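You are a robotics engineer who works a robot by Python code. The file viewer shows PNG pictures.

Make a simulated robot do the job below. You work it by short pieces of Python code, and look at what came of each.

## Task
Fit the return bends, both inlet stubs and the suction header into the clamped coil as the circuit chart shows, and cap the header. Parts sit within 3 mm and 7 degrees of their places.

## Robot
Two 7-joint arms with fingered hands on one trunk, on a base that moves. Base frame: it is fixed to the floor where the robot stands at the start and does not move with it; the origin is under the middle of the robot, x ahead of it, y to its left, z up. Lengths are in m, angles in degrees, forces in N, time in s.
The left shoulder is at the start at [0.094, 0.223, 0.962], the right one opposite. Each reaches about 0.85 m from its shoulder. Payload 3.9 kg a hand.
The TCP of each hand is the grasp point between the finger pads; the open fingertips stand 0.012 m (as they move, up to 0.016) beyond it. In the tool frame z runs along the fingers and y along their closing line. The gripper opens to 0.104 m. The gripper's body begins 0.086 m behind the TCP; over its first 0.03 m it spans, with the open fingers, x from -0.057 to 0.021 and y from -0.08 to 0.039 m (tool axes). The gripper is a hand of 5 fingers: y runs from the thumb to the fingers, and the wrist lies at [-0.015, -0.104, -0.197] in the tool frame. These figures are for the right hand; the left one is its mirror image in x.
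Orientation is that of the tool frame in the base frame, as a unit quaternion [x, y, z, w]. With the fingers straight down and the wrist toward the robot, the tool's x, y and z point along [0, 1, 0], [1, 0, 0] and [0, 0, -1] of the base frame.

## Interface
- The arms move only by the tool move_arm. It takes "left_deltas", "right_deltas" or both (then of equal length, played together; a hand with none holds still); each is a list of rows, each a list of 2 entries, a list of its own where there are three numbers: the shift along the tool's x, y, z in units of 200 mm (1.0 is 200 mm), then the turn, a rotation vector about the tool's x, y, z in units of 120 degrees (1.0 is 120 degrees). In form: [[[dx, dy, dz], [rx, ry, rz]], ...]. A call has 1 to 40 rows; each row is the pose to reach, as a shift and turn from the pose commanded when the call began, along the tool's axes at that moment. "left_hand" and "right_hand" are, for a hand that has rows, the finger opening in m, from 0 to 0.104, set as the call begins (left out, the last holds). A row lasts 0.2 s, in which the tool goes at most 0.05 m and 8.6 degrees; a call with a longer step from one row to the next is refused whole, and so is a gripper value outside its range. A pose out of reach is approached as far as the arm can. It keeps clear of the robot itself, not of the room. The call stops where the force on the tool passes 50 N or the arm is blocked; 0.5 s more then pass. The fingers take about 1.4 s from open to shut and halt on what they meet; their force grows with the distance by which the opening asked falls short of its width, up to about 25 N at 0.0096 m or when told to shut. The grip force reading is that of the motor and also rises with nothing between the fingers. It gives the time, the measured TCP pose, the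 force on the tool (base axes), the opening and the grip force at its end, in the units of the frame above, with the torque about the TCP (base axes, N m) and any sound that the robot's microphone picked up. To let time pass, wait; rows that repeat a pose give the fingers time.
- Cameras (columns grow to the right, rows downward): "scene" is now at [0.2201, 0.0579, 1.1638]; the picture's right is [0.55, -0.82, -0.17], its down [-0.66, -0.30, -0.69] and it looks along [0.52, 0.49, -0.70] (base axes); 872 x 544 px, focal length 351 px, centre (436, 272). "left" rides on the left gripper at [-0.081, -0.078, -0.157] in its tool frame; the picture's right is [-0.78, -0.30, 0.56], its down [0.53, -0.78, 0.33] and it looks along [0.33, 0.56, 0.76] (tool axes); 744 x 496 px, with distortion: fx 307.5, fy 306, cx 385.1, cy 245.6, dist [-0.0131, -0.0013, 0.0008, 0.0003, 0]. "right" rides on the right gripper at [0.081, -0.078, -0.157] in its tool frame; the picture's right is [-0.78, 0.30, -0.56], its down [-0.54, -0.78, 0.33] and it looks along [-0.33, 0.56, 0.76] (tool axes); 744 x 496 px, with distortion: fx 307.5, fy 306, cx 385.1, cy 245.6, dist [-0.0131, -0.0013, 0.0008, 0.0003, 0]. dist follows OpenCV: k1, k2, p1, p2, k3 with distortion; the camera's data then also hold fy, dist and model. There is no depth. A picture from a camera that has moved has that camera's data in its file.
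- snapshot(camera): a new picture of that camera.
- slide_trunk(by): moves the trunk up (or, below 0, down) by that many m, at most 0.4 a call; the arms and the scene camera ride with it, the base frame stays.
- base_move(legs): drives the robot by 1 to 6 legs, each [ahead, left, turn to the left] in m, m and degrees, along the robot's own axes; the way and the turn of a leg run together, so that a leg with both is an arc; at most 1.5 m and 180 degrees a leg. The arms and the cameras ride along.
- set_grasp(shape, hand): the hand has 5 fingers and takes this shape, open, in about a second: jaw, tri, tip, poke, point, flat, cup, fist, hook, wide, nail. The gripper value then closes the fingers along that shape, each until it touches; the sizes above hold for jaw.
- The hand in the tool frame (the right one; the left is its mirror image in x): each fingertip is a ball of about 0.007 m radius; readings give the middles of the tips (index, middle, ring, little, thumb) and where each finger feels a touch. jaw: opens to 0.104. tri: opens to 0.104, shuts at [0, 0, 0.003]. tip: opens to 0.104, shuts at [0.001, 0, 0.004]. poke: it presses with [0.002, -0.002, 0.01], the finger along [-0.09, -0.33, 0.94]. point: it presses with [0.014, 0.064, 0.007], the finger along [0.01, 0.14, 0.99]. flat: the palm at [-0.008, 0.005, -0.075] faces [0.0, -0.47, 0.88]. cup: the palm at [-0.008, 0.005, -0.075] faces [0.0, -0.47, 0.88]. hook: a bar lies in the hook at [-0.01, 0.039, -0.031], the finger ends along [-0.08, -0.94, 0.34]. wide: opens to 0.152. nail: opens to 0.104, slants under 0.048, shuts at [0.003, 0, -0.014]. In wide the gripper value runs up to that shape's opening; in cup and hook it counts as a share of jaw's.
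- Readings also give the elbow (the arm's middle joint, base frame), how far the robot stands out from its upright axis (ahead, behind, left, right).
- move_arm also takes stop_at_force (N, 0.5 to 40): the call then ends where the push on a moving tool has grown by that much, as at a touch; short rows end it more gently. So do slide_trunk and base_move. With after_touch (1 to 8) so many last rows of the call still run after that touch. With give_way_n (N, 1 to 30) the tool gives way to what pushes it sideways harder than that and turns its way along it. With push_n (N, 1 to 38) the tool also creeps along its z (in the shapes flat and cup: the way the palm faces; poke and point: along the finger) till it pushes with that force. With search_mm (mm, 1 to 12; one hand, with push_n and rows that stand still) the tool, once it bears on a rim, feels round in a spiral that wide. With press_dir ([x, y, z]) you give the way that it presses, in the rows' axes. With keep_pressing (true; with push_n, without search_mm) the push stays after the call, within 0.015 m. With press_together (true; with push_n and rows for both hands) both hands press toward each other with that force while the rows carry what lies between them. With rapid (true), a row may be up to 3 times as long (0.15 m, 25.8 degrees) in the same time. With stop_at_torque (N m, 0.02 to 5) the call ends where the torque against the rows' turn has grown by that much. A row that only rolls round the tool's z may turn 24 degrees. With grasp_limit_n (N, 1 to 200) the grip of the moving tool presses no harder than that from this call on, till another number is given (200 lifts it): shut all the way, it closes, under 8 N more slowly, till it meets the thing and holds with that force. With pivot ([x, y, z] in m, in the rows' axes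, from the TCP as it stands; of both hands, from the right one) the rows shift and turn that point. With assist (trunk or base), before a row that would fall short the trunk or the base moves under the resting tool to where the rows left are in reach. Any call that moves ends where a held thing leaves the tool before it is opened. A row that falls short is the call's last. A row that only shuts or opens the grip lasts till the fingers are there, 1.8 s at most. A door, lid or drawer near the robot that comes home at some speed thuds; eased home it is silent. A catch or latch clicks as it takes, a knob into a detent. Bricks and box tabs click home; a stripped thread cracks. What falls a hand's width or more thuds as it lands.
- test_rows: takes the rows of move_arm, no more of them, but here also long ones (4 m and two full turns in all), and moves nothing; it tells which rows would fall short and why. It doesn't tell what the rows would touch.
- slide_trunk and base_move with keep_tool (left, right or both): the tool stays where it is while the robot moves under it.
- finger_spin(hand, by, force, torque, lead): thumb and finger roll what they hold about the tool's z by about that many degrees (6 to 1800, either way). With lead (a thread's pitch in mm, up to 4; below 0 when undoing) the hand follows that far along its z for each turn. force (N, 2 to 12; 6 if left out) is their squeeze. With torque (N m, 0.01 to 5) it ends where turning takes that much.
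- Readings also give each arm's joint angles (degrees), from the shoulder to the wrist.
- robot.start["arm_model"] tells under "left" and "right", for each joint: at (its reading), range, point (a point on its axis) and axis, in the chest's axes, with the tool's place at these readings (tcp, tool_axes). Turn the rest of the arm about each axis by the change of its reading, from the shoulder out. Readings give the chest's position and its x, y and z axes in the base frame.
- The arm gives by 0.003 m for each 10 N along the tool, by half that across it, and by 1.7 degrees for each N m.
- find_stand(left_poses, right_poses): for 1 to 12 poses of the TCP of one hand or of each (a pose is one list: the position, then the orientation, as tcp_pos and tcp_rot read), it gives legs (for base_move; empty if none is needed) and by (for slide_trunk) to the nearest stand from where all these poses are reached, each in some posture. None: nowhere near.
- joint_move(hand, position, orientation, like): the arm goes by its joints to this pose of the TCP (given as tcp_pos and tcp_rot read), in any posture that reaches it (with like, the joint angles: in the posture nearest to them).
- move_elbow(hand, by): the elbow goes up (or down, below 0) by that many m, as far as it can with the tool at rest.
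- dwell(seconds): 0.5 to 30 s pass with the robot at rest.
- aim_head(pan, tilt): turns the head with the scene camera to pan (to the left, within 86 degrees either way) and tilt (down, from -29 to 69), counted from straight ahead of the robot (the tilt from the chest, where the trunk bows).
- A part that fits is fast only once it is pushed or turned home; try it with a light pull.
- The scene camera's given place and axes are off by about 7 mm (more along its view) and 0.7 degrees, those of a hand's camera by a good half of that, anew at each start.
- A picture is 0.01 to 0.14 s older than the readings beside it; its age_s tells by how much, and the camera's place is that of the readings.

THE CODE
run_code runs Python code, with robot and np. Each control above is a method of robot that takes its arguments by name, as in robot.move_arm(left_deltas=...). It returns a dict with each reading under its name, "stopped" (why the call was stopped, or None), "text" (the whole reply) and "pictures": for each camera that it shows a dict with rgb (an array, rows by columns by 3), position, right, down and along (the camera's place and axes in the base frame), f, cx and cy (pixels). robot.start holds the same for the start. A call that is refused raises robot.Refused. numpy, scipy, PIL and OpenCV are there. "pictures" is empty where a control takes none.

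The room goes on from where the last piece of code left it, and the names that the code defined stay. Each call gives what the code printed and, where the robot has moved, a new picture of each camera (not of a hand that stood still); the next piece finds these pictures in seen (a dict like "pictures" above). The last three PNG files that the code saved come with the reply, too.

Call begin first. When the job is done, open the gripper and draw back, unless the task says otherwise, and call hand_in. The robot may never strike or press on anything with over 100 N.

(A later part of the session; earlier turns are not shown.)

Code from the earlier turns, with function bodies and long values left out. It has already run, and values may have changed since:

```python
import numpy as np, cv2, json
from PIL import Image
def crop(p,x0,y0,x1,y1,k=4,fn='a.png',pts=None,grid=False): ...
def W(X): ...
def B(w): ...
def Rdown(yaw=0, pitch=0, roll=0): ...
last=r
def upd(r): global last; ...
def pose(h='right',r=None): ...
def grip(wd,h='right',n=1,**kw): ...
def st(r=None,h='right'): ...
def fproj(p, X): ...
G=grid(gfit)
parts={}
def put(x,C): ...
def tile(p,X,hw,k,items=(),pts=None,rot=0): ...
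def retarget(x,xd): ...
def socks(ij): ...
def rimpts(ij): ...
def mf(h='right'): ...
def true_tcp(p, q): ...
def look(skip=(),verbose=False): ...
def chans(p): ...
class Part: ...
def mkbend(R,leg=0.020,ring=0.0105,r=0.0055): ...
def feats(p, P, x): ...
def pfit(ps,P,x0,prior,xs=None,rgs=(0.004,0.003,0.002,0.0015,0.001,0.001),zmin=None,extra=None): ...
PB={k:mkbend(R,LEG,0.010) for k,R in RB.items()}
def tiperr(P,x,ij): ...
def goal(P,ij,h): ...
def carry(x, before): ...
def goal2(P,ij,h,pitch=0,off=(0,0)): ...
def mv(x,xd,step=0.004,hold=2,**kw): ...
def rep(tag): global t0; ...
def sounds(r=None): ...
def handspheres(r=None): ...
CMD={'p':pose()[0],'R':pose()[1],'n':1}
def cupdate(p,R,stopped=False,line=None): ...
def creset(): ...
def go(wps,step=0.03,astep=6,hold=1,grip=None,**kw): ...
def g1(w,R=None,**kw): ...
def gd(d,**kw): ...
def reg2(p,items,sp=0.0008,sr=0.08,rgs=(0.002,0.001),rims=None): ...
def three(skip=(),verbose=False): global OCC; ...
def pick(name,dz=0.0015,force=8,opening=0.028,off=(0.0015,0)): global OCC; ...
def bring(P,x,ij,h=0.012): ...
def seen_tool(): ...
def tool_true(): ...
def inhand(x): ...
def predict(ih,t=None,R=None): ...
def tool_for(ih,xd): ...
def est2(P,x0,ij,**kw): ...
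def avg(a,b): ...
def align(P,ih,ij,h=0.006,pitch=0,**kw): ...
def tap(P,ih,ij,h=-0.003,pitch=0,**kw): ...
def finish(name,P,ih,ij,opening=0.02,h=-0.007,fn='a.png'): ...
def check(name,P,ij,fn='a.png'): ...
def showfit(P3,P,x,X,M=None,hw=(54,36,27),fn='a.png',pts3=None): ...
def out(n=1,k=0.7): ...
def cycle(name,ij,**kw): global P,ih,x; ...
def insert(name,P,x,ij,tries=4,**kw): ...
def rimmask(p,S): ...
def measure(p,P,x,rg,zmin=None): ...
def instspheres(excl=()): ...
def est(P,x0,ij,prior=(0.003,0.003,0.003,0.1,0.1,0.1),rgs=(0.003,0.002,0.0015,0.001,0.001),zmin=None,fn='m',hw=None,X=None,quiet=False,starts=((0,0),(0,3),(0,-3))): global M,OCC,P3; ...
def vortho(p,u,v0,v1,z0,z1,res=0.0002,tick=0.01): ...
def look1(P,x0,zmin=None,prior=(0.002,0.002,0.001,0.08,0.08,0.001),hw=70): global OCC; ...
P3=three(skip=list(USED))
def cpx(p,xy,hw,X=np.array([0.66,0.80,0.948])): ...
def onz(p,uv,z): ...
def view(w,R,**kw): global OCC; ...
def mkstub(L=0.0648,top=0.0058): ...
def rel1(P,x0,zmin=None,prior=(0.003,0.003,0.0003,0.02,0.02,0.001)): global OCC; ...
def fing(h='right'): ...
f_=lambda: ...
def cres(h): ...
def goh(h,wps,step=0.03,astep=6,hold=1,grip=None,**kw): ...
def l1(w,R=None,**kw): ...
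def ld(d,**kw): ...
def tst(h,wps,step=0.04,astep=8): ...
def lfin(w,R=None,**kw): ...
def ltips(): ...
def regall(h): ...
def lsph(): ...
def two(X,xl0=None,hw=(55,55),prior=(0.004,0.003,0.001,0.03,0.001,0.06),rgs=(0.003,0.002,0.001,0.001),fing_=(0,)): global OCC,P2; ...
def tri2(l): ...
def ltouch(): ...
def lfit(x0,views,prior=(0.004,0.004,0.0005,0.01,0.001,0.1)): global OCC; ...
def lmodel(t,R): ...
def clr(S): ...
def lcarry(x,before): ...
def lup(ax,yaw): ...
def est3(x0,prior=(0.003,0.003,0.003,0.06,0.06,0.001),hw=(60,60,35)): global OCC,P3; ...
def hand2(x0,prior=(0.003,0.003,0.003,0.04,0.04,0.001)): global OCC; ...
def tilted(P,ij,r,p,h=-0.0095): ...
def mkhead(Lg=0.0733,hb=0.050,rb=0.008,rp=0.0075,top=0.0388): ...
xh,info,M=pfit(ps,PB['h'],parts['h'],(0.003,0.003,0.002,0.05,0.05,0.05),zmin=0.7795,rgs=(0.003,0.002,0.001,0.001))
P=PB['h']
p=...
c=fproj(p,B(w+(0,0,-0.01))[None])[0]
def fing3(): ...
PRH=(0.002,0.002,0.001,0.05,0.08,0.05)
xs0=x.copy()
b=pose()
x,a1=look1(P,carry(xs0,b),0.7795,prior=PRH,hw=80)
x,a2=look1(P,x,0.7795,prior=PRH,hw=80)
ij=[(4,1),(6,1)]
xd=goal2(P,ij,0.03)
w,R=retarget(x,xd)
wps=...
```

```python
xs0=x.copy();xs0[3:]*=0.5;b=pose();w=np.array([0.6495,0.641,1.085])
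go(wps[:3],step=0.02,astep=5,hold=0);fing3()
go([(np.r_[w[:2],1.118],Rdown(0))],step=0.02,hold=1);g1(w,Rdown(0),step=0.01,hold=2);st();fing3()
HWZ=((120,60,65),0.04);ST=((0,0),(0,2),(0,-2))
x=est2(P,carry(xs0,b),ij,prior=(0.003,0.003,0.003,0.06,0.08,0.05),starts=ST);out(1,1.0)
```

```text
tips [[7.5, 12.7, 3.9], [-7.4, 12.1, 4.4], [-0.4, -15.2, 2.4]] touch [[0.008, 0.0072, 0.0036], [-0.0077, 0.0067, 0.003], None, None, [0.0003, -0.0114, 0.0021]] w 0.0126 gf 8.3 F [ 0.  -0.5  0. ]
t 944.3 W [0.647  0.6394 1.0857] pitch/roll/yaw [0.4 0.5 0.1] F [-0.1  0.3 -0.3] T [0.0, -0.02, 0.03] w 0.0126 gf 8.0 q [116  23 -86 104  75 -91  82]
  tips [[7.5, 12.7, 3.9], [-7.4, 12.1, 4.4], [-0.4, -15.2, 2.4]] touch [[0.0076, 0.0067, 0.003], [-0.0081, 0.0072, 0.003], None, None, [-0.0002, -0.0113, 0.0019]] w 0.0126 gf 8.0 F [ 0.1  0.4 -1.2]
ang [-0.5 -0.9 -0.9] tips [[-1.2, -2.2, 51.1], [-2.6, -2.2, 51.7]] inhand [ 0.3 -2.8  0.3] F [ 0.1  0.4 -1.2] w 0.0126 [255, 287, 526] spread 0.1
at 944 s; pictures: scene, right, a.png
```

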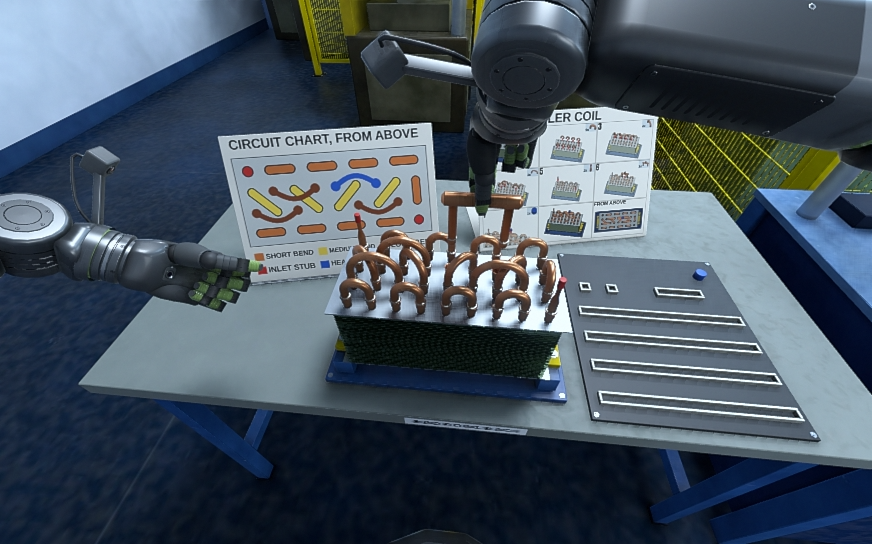

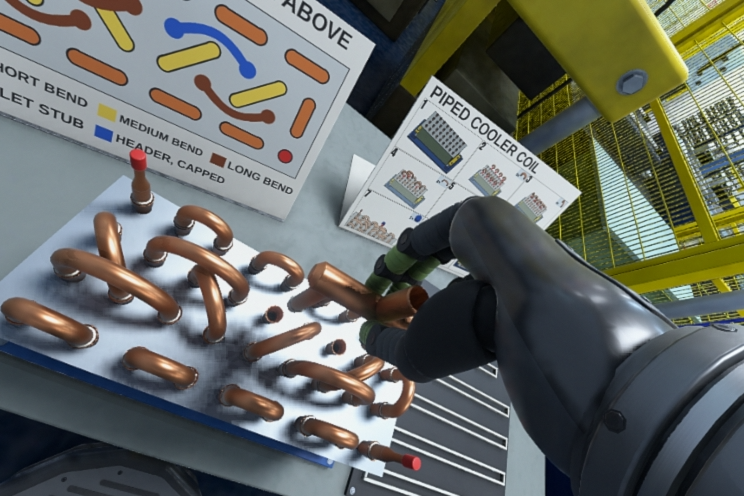

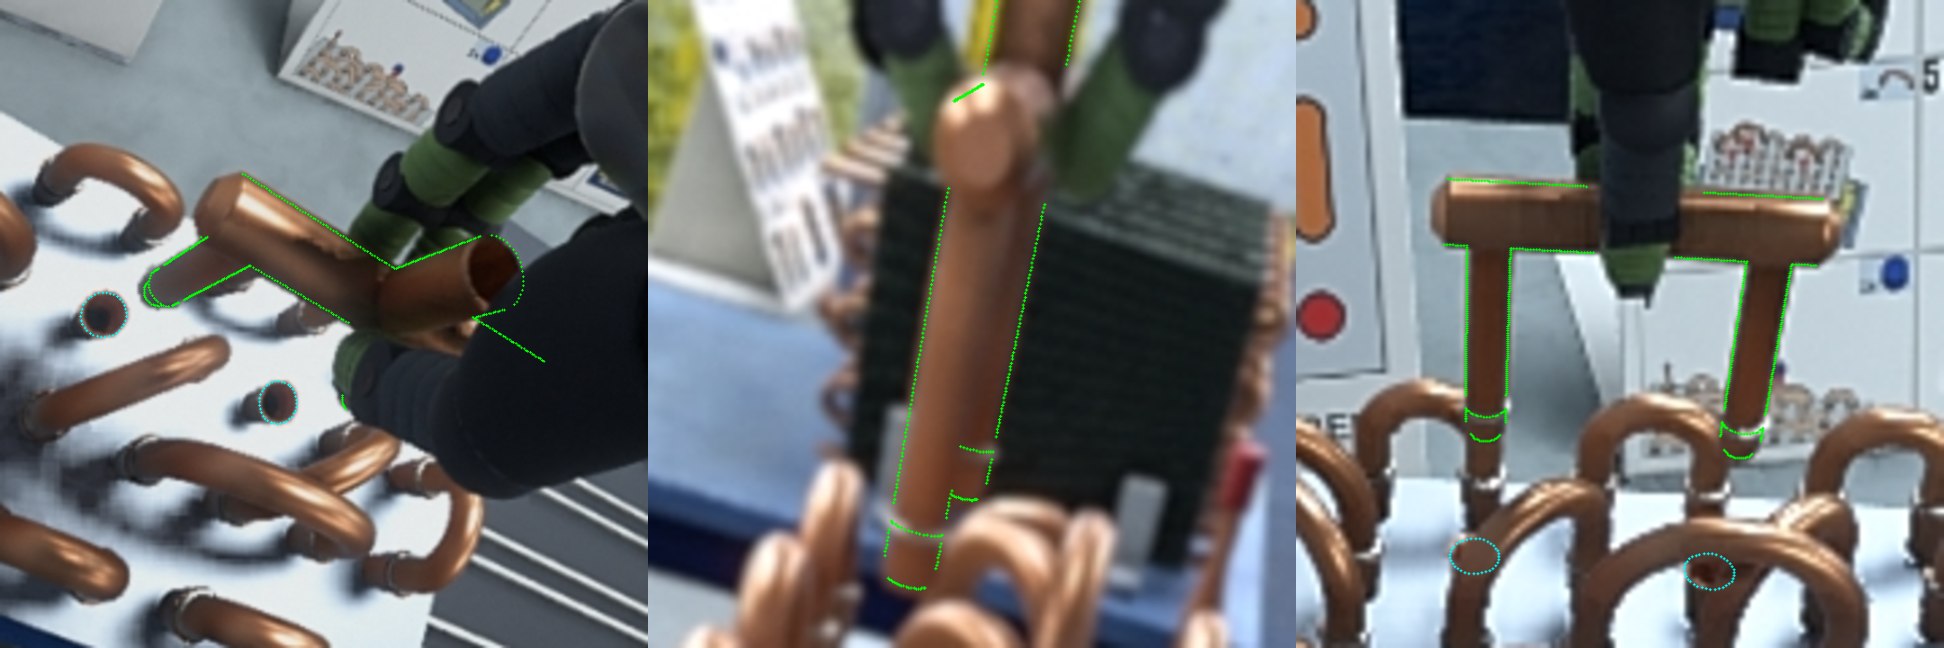

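```python
ih=inhand(x);PR=(0.002,0.002,0.002,0.04,0.05,0.04);ST=((0,0),(0,1),(0,-1));HWZ=((100,50,60),0.03)
x,ih,d=align(P,ih,ij,h=0.018,prior=PR,starts=ST);print(d)
x,ih,d=align(P,ih,ij,h=0.006,prior=PR,starts=ST);print(d);out(2,1.0)
```

```text
ang [ 0.4 -0.5 -0.8] tips [[-0.9, -0.8, 19.4], [-2.1, -0.8, 19.0]] inhand [ 1.1 -1.8  0.7] F [-0.2  0.2 -0.4] w 0.013 [262, 280, 454] spread 0.5
0.001502481551740171
ang [0.5 0.2 0.3] tips [[-2.3, -0.3, 6.8], [-2.2, -0.3, 6.2]] inhand [ 1.1 -3.2  0.8] F [ 0.   0.  -0.4] w 0.013 [250, 284, 401] spread 0.4
0.0005290418376301177
at 947 s; pictures: scene, right, a.png
```

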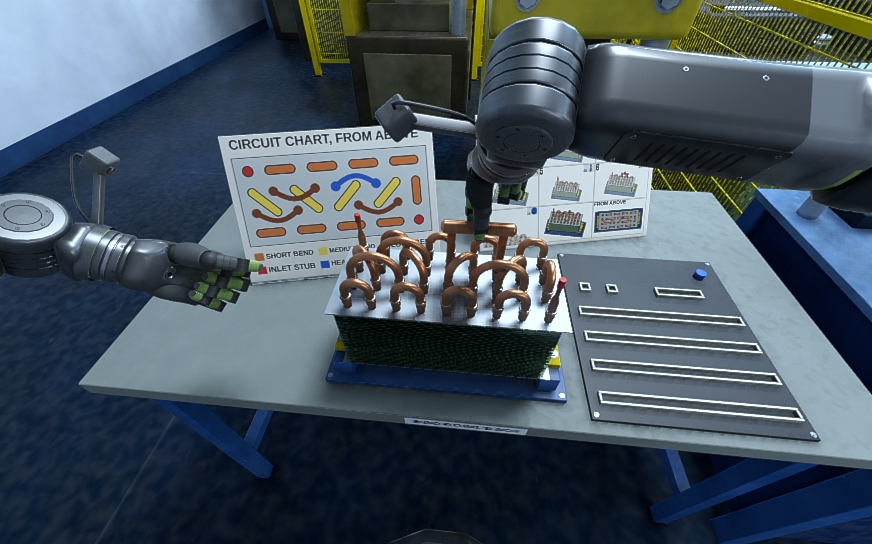

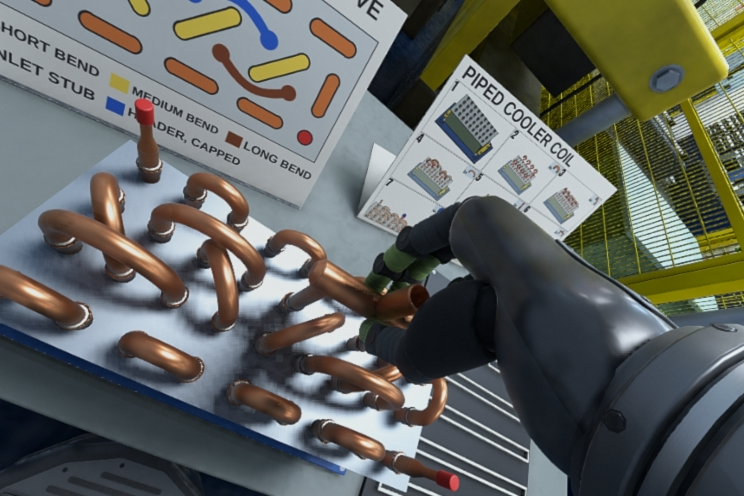

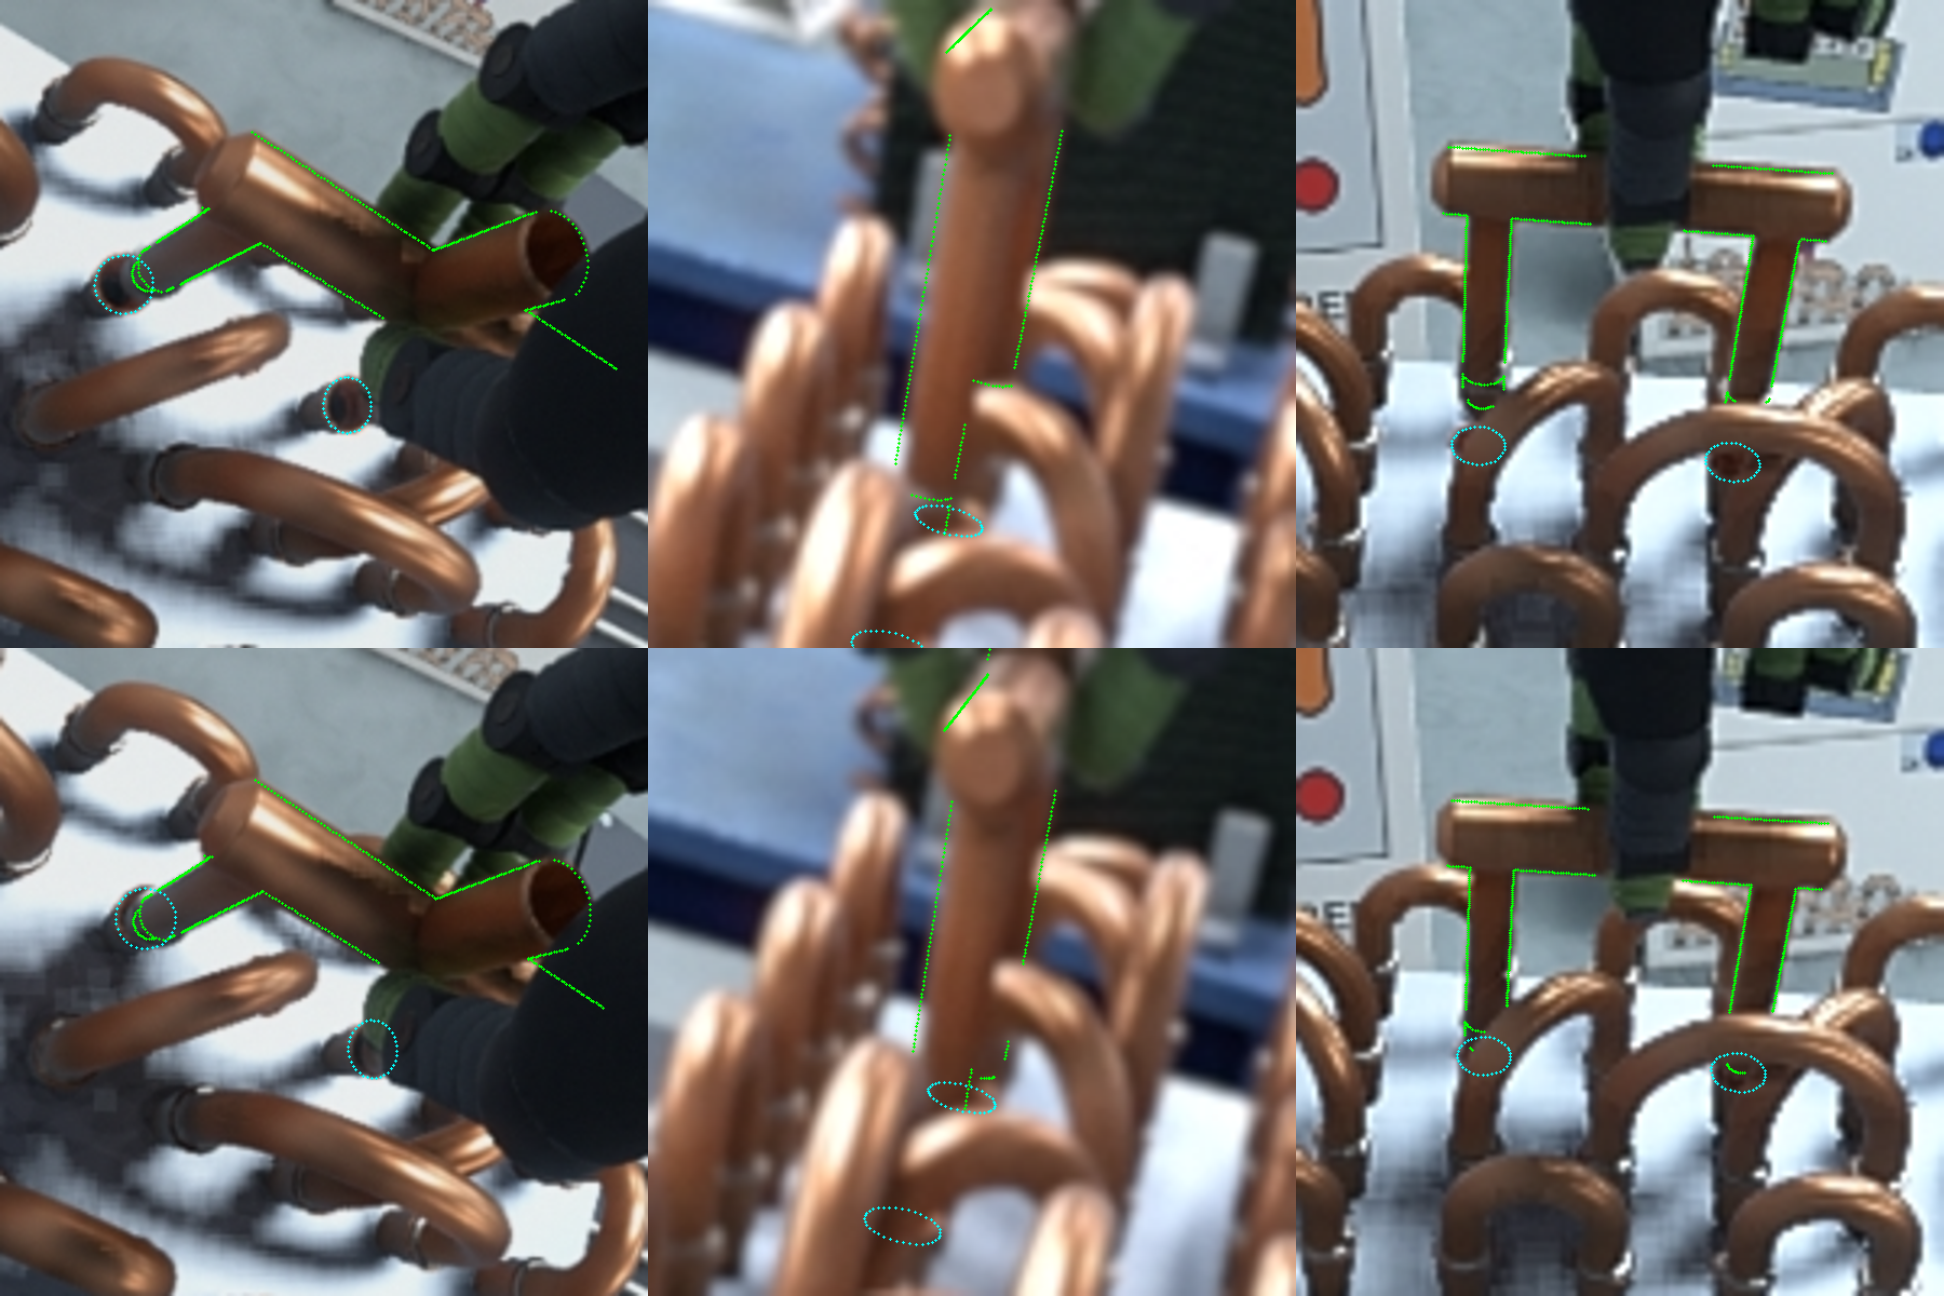

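```python
BIAS=(0.0,0.0001)
for k in range(3):
    x,ih,d=align(P,ih,ij,h=0.005,prior=PR,starts=ST)
    if abs(tiperr(P,x,ij)[:,:2]).max()<1.3: break
x,te,push=tap(P,ih,ij,h=-0.0035,prior=PR,starts=ST);fing3();out(2,1.0)
```

```text
ang [ 0.2 -0.3  0.3] tips [[-1.5, -0.7, 5.5], [-1.5, -0.7, 5.3]] inhand [ 1.5 -1.8  1.5] F [ 0.1  0.1 -0.9] w 0.013 [253, 260, 392] spread 0.4
ang [0.3 0.  0.3] tips [[-1.8, -0.6, 5.6], [-1.8, -0.6, 5.2]] inhand [ 1.5 -1.9  1.6] F [-0.3 -0.1 -0.6] w 0.013 [251, 263, 392] spread 0.2
ang [ 0.3 -0.3  0.4] tips [[-0.2, -0.5, 6.5], [0.0, -0.5, 6.2]] inhand [ 1.3 -2.5  0.7] F [-0.4  0.3 -0.3] w 0.013 [258, 264, 408] spread 0.1
  STOPPED: stopped in row 5 (right hand): the force on the tool changed by as much as was asked; the commanded pose now lies on the row's line, as far along as t
ang [ 1.9 -1.9  0.7] tips [[1.7, 0.7, 2.5], [2.4, 0.7, 0.2]] inhand [ 0.4 -1.4 -0.4] F [-0.4  0.8  0.7] w 0.0126 [219, 231, 353] spread 2.1
   pushed in hand [[3.0, 1.0, 1.7], [3.5, 1.1, -0.3]]
  tips [[9.9, 12.0, 4.1], [-7.4, 12.1, 4.4], [1.0, -14.7, 4.2]] touch [[0.0102, 0.0069, 0.0018], [-0.008, 0.0075, 0.0017], None, None, [0.001, -0.0104, 0.003]] w 0.0126 gf 8.0 F [-0.4  0.8  0.7]
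at 951 s; pictures: scene, right, a.png
```

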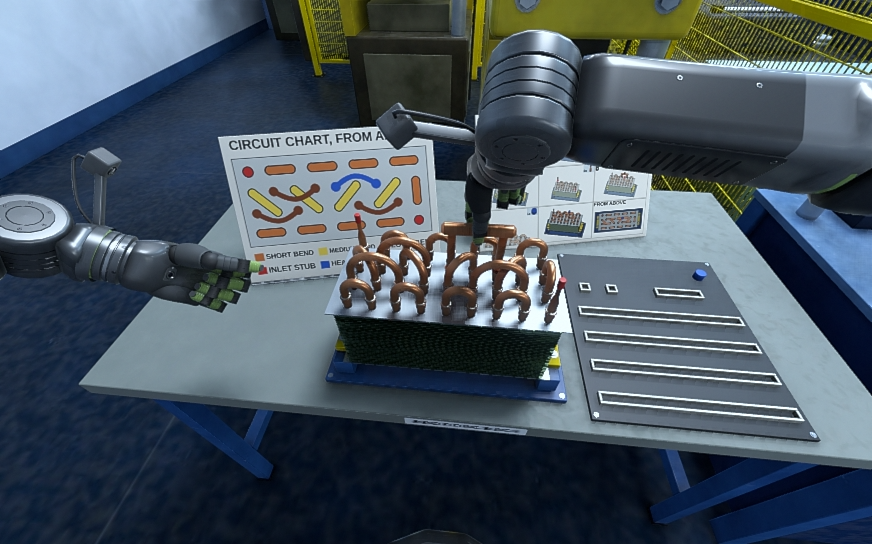

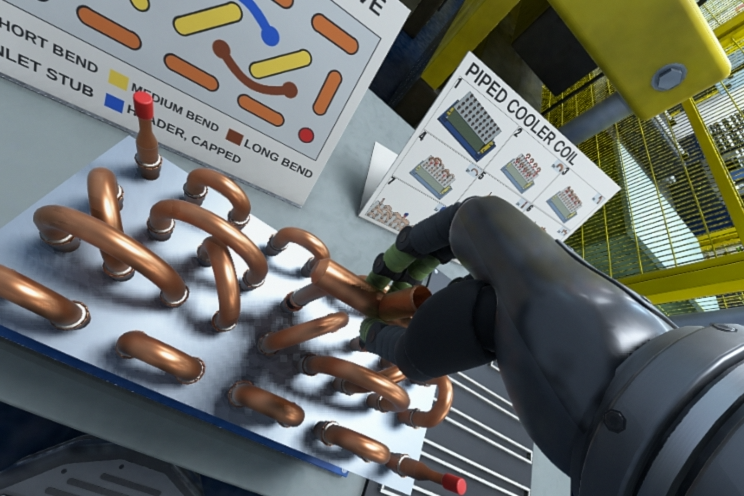

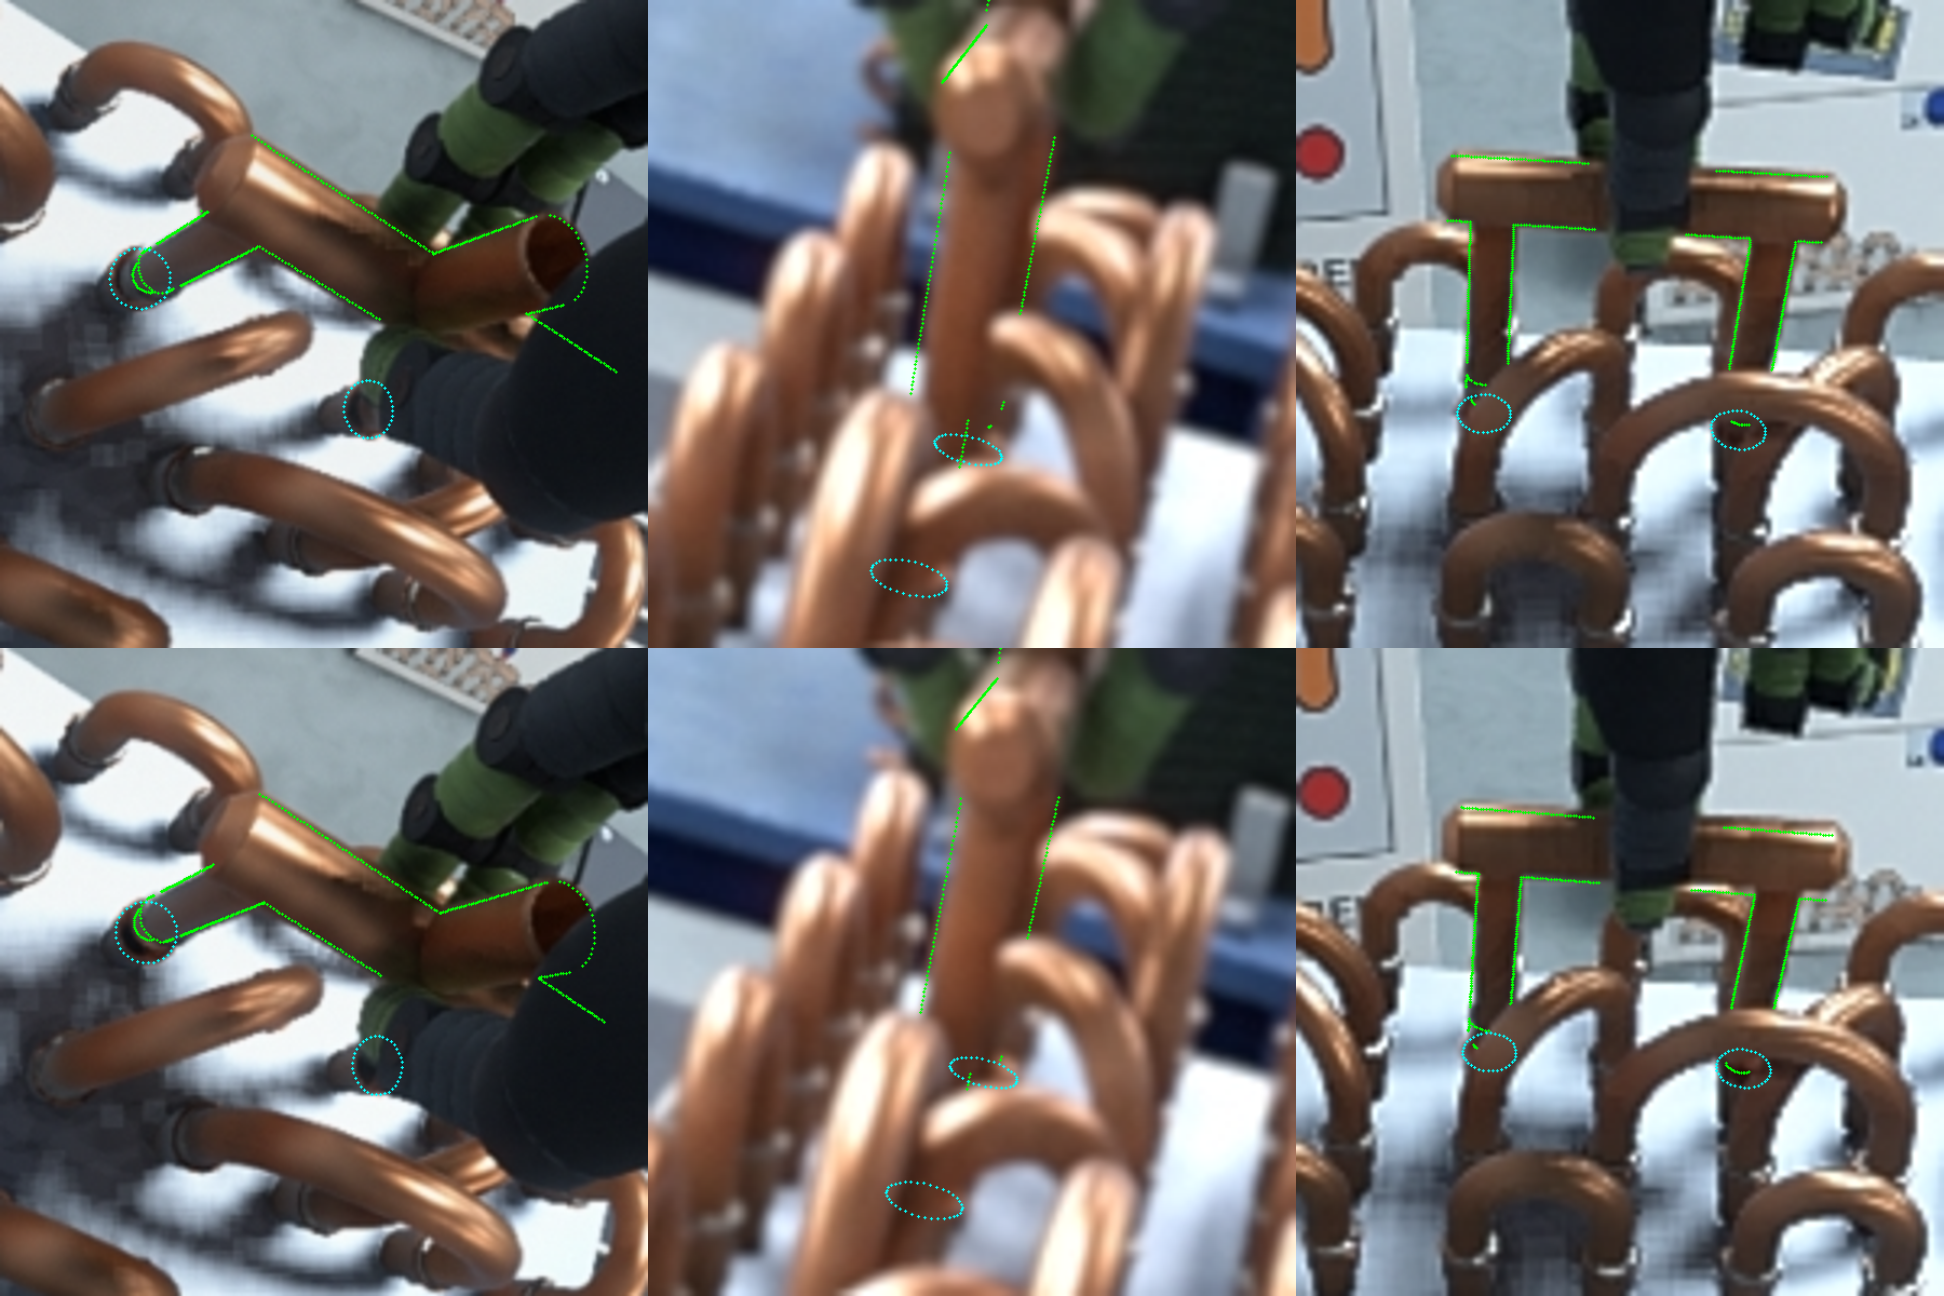

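```python
gd((0,0,0.008),step=0.002,hold=2);fing3()
x=est2(P,predict(ih),ij,prior=(0.002,0.002,0.002,0.05,0.06,0.05),starts=((0,0),(1,-2),(0,2)));ih=inhand(x)
BIAS=(-0.0006,0.0002)
x,ih,d=align(P,ih,ij,h=0.005,prior=PR,starts=ST);print(d)
p=P3[0];ims=[]
for s in ij:
    c=fproj(p,B(G[s])[None])[0];h_=28;k=16;x0_,y0_=int(round(c[0]-h_)),int(round(c[1]-h_));im=crop(p,x0_,y0_,x0_+2*h_,y0_+2*h_,k=k,fn=None)
    for q in fproj(p,put(x,feats(p,P,x)[0])): cv2.circle(im,(int(round((q[0]-x0_+.5)*k-.5)),int(round((q[1]-y0_+.5)*k-.5))),2,(0,255,0),-1)
    for q in fproj(p,rimpts([s])): cv2.circle(im,(int(round((q[0]-x0_+.5)*k-.5)),int(round((q[1]-y0_+.5)*k-.5))),2,(0,255,255),-1)
    ims.append(im)
Image.fromarray(np.hstack(ims)).save('b.png');out(1,1.0)
```

```text
tips [[9.9, 12.0, 4.1], [-7.4, 12.1, 4.4], [1.0, -14.7, 4.2]] touch [[0.0099, 0.0071, 0.0019], [-0.0083, 0.0069, 0.0018], None, None, [0.0009, -0.0104, 0.0023]] w 0.0126 gf 8.0 F [-0.1  0.3 -0.4]
ang [ 1.7 -3.1  1.8] tips [[2.9, 0.4, 12.7], [5.0, 0.5, 10.7]] inhand [ 0.8 -2.1 -1.9] F [-0.1  0.3 -0.4] w 0.0126 [230, 279, 423] spread 0.6
ang [-0.3 -0.6 -0.3] tips [[-1.2, -0.4, 4.7], [-1.9, -0.4, 5.0]] inhand [-0.3 -0.9 -1.9] F [-0.2 -0.1 -0.6] w 0.0126 [202, 260, 399] spread 0.2
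0.0006217746019336665
at 953 s; pictures: scene, b.png, a.png
```

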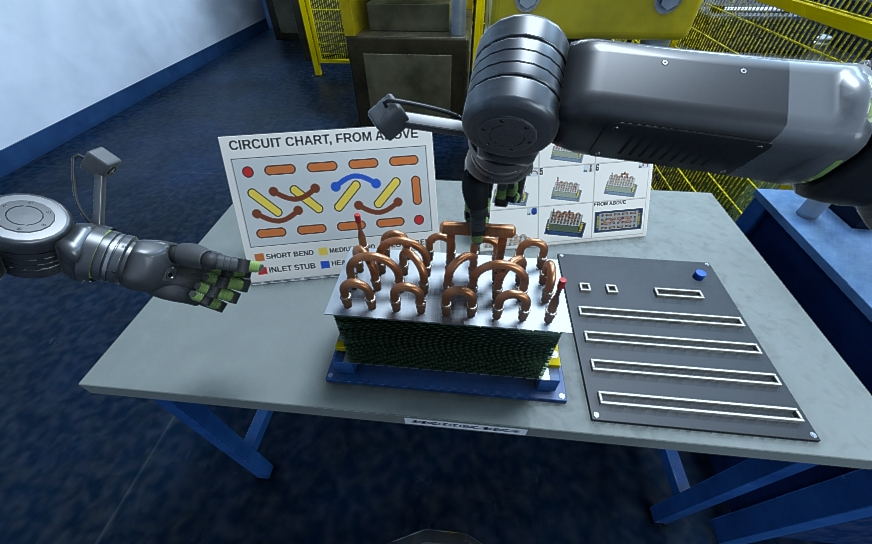

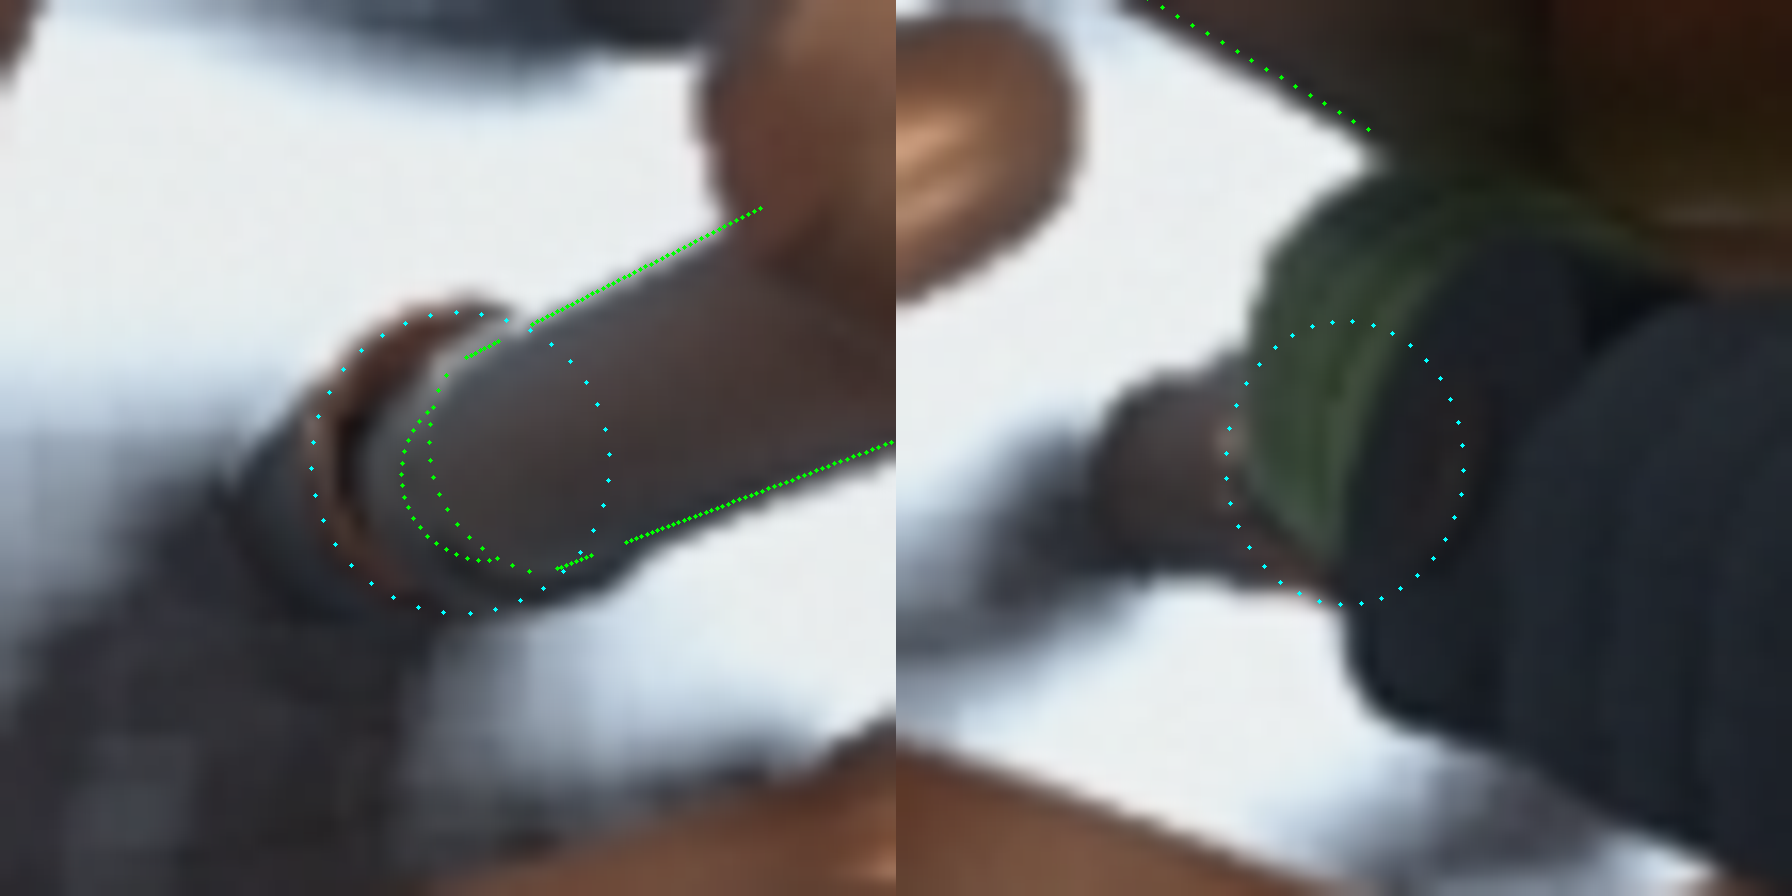

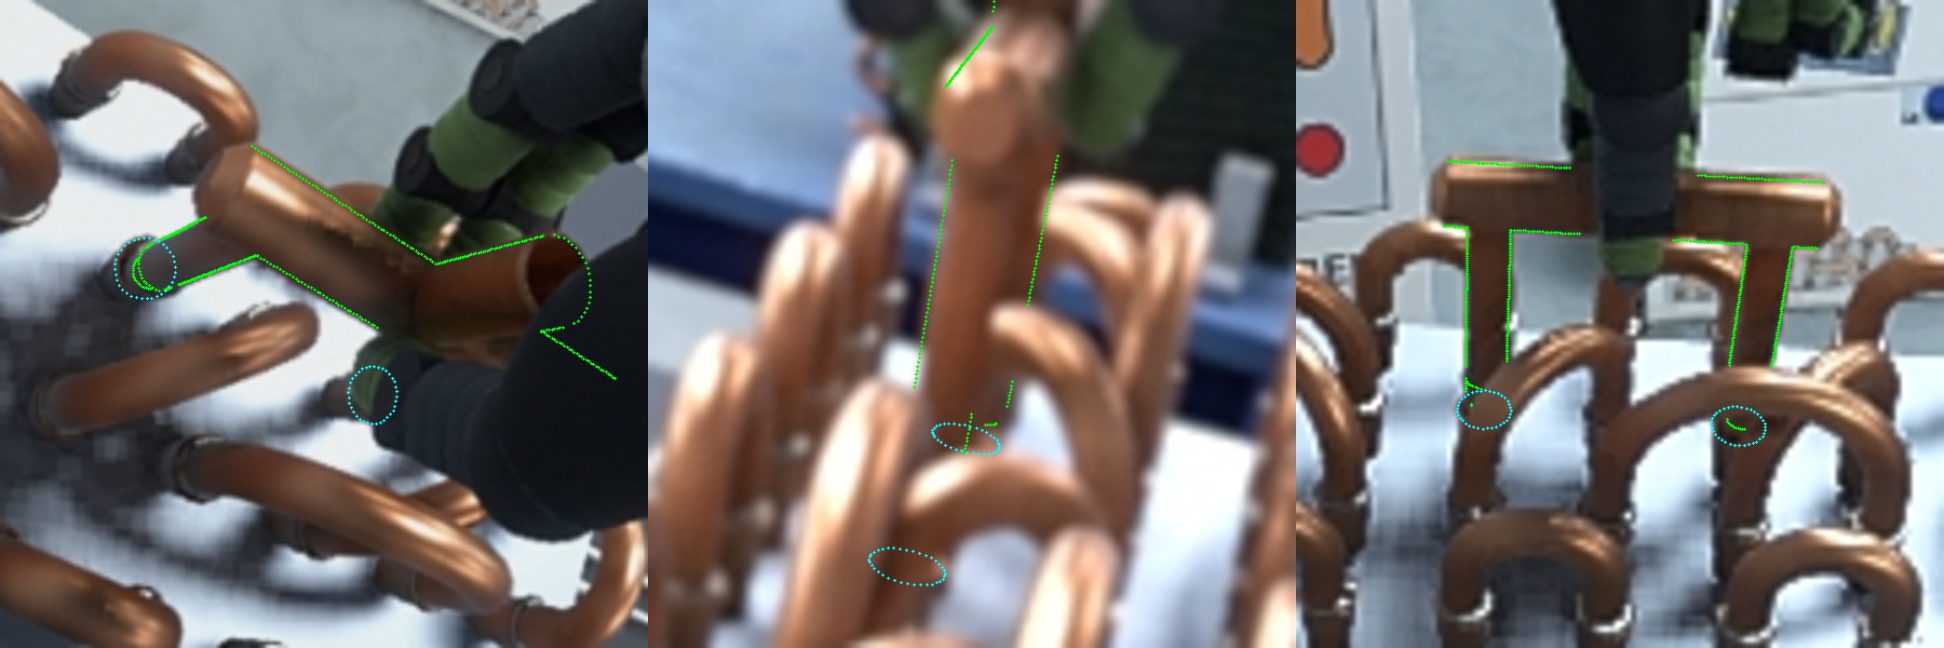

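```python
PB['h']=P=mkhead(Lg=0.074);x=est2(P,x,ij,prior=PR,starts=ST);ih=inhand(x)
for by in(0.004,0.004,-0.004,-0.004):
    t0=pose()[0];r=upd(robot.slide_trunk(by=by));print(by,((W(pose()[0])-W(t0))*1000).round(1),r['stopped'],r['chest position'])
    x=est(P,predict(ih),ij,prior=PR,starts=((0,0),))
```

```text
ang [-0.6 -0.5 -0.5] tips [[-1.2, -0.8, 3.1], [-2.1, -0.8, 3.9]] inhand [-0.3 -1.  -2.1] F [-0.2 -0.1 -0.6] w 0.0126 [207, 264, 401] spread 0.1
0.004 [ 0.9 -0.8  4.8] None [0.0643, 0.6707, 1.1373]
ang [-0.6 -0.9  0. ] tips [[-0.3, -0.8, 8.6], [-0.6, -0.8, 9.4]] inhand [ 0.6 -1.1 -2.8] F [-0.1  0.  -0.9] w 0.0125 [224, 274, 426] spread 0.0
0.004 [ 0.8 -1.2  4.3] None [0.0633, 0.6709, 1.1382]
ang [-0.4 -0.5  0.2] tips [[-0.5, -1.5, 12.4], [-0.6, -1.5, 12.9]] inhand [ 0.8 -1.7 -2.1] F [-0.3  0.5 -0.1] w 0.0125 [222, 299, 433] spread 0.0
-0.004 [ 0.9  0.5 -4. ] None [0.0646, 0.6704, 1.1361]
ang [-0.6 -0.4 -0.2] tips [[-0.1, -1.3, 8.0], [-0.7, -1.3, 8.7]] inhand [ 0.8 -2.2 -1.7] F [ 0.5  0.3 -0.8] w 0.0125 [216, 274, 420] spread 0.0
-0.004 [-1.2  0.1 -4.7] None [0.0648, 0.6711, 1.1327]
ang [-0.7 -0.4 -0.2] tips [[-0.8, -1.3, 3.5], [-1.3, -1.3, 4.4]] inhand [ 0.9 -1.6 -2.1] F [-0.1 -0.1 -0.5] w 0.0125 [208, 264, 392] spread 0.0
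at 956 s; pictures: scene
```

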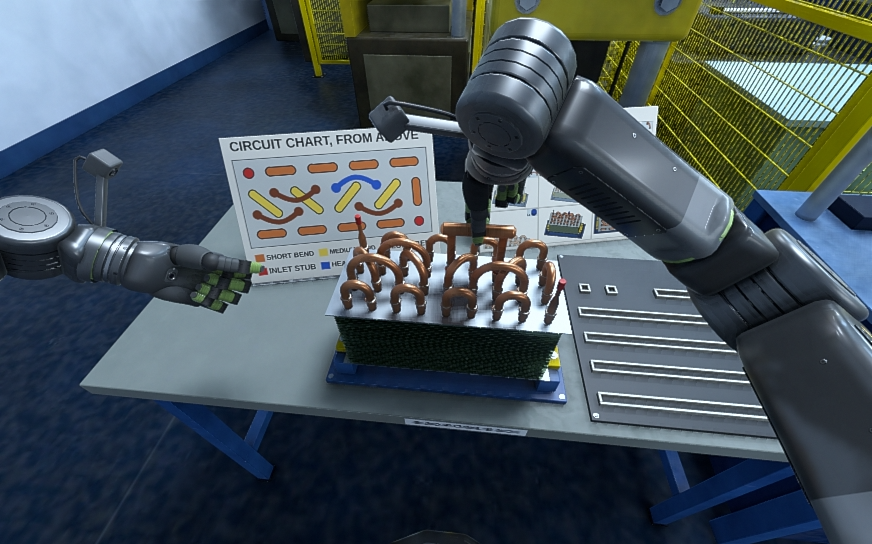

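```python
st();print(W(np.array(last['right_elbow'])),W(pose()[0]+pose()[1]@np.array([-0.015,-0.104,-0.197])));st(h='left');print(W(np.array(last['left_elbow'])))
print(last['text'][-600:])
```

```text
t 956.2 W [0.6473 0.6399 1.0373] pitch/roll/yaw [-3.9 -0.9  0.5] F [-0.1 -0.1 -0.5] T [-0.01, -0.01, 0.02] w 0.0125 gf 8.1 q [  84   14  -57  104   50 -115   68]
[0.5188 0.3708 1.0846] [0.557  0.6274 1.2411]
t 956.2 W [0.5559 0.9225 0.9991] pitch/roll/yaw [-81.9 -39.7  71.4] F [-0.2  0.5 -0.7] T [0.0, 0.0, 0.01] w 0.0 gf 0.0 q [-28  98  19 106 153 -55  46]
[0.2376 1.1972 1.1669]
0074, 0.0121, 0.0044], [-0.0249, -0.0037, -0.0658], [-0.0377, -0.0052, -0.069], [0.001, -0.0147, 0.0042]]
right_touch: [[0.0096, 0.0069, 0.0011], [-0.0089, 0.0068, 0.0018], -, -, [0.0016, -0.01, 0.0023]]
right_joint angles: [83.9, 13.9, -56.8, 103.9, 49.5, -115.0, 67.5]
right_elbow: [0.4606, 0.441, 1.0846]
trunk travel left (down, up): [-0.246, 0.145]
robot x, y, heading: [0.0707, 0.6717, 8.8]
stands out: [0.535, 0.394, 0.615, 0.352]
chest position: [0.0648, 0.6711, 1.1327]
chest axes: [[0.9855, 0.1519, -0.0759], [-0.1525, 0.9883, -0.0019], [0.0747, 0.0134, 0.9971]]
head pan, tilt: [4.9, 42.0]
at 956 s; pictures: none, as the robot has not moved
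```

```python
creset();gd((0,0,0.012),step=0.003,hold=1);st()
r=upd(robot.move_elbow(hand='right',by=0.12));print(r['stopped']);st();print(W(np.array(last['right_elbow'])));fing3()
creset();x=est2(P,predict(ih),ij,prior=PR,starts=ST);ih=inhand(x)
```

```text
t 957.6 W [0.647  0.6404 1.05  ] pitch/roll/yaw [-3.9 -0.9  0.4] F [-0.3 -1.  -1.9] T [0.0, -0.03, 0.01] w 0.0123 gf 8.1 q [  90   16  -62  103   56 -112   71]
None
t 959.0 W [0.647  0.6401 1.0501] pitch/roll/yaw [-4.  -1.   0.4] F [ 0.4  0.6 -0.9] T [-0.03, -0.01, 0.02] w 0.0123 gf 8.3 q [116  22 -92 103  78 -88  81]
[0.497  0.3325 1.2404]
  tips [[9.9, 12.0, 4.1], [-8.3, 11.9, 3.5], [0.0, -14.7, 3.3]] touch [[0.0095, 0.0077, 0.0026], [-0.0096, 0.0074, 0.0021], None, None, [0.0001, -0.0102, 0.0022]] w 0.0123 gf 8.3 F [ 0.4  0.6 -0.9]
ang [-0.1  0.4 -0.2] tips [[-2.1, -0.5, 17.2], [-2.6, -0.5, 17.3]] inhand [ 0.7 -1.7 -2.6] F [ 0.4  0.6 -0.9] w 0.0123 [215, 297, 463] spread 0.4
at 959 s; pictures: scene, right
```

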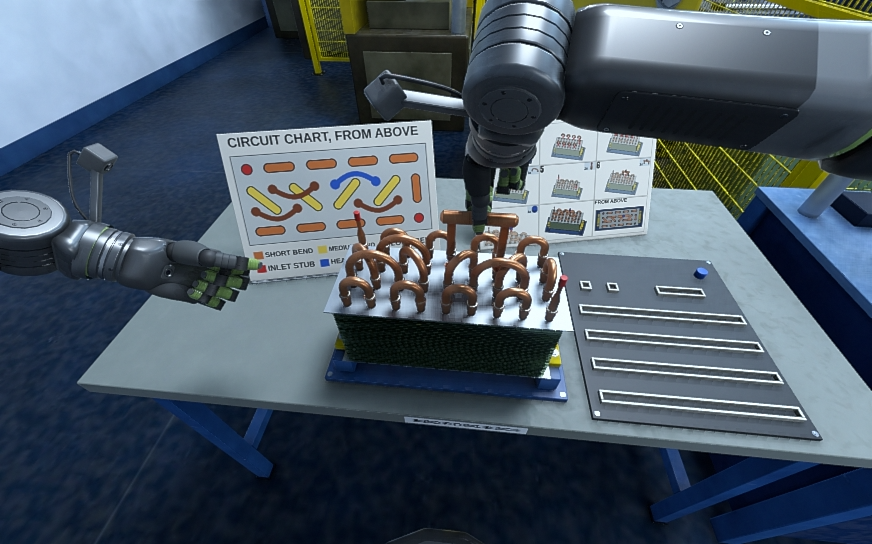

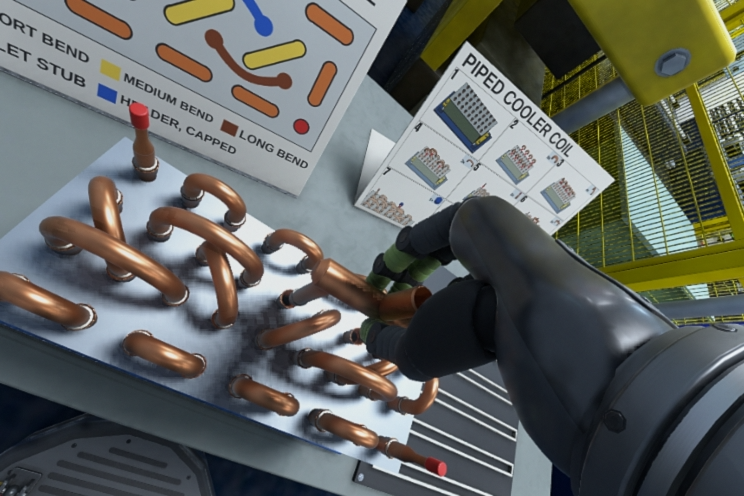

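```python
def rawd(d,step=0.002,hold=1,**kw):
    d=np.array(d,float);R=CMD['R'];n=max(1,int(np.ceil(np.linalg.norm(d)/step)));v=R.T@B(d)
    rows=[[list(map(float,v*i/n/0.2)),[0,0,0]] for i in range(1,n+1)];r=upd(robot.move_arm(right_deltas=rows+[rows[-1]]*hold,**kw))
    CMD['p']=CMD['p']+B(d)
    if r['stopped']: print('  STOPPED:',r['stopped'][:120]);CMD['p']=pose()[0]
    sn=sounds(r)
    if sn and not r['stopped']: print('  ',sn)
    return r
def hover(P,x,ij,ih,errf,h=0.005,n=5,goal=(0,0),**kw):
    c=np.zeros(3);bs=[errf(x)]
    for k in range(n):
        c2=np.r_[goal,h+0.0008*(k%2)]-np.mean(bs,0);rawd(c2-c,hold=2);c=c2
        x=est(P,predict(ih),ij,**kw);bs.append(errf(x)-c)
    return x,c+np.mean(bs,0),np.array(bs)
errf=lambda x: (W(put(x,P.tips))-socks(ij)).mean(0)
x,ce,bs=hover(P,x,ij,ih,errf,goal=(0.0002,0.0001),prior=PR,starts=((0,0),));print((ce*1000).round(1));print((bs*1000).round(1))
```

```text
ang [ 0.1 -0.5 -0.1] tips [[2.4, -0.7, 3.2], [2.0, -0.7, 3.2]] inhand [ 0.6 -2.5 -2.9] F [ 0.1  0.1 -0.8] w 0.0125 [225, 238, 396] spread 0.0
ang [-1.2 -1.  -0.5] tips [[1.2, -1.0, 5.4], [0.2, -1.0, 6.8]] inhand [ 0.8 -1.8 -2.2] F [ 0.   0.1 -0.8] w 0.0125 [191, 269, 415] spread 0.0
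ang [-1.2 -1.  -0.8] tips [[1.5, -1.0, 4.9], [0.3, -1.0, 6.3]] inhand [ 0.9 -1.9 -1.9] F [ 0.   0.  -0.6] w 0.0125 [205, 261, 399] spread 0.0
ang [-0.7 -1.1  0.9] tips [[0.6, -0.8, 5.1], [1.4, -0.8, 6.0]] inhand [ 0.5 -1.8 -2. ] F [-0.1  0.5 -0.7] w 0.0124 [200, 264, 407] spread 0.0
ang [-1.2 -1.8  1.6] tips [[0.9, -1.3, 5.1], [2.5, -1.2, 6.5]] inhand [ 0.6 -2.  -2.1] F [ 0.2 -0.2 -0.8] w 0.0123 [205, 280, 407] spread 0.0
[ 0.5 -0.1  5.1]
[[-2.4 -0.5 17.2]
 [-0.4 -1.4 15.4]
 [-0.9 -2.  16.6]
 [-0.5 -2.4 17. ]
 [-0.2 -2.4 16.3]
 [ 0.6 -3.1 17.3]]
at 964 s; pictures: scene, right
```

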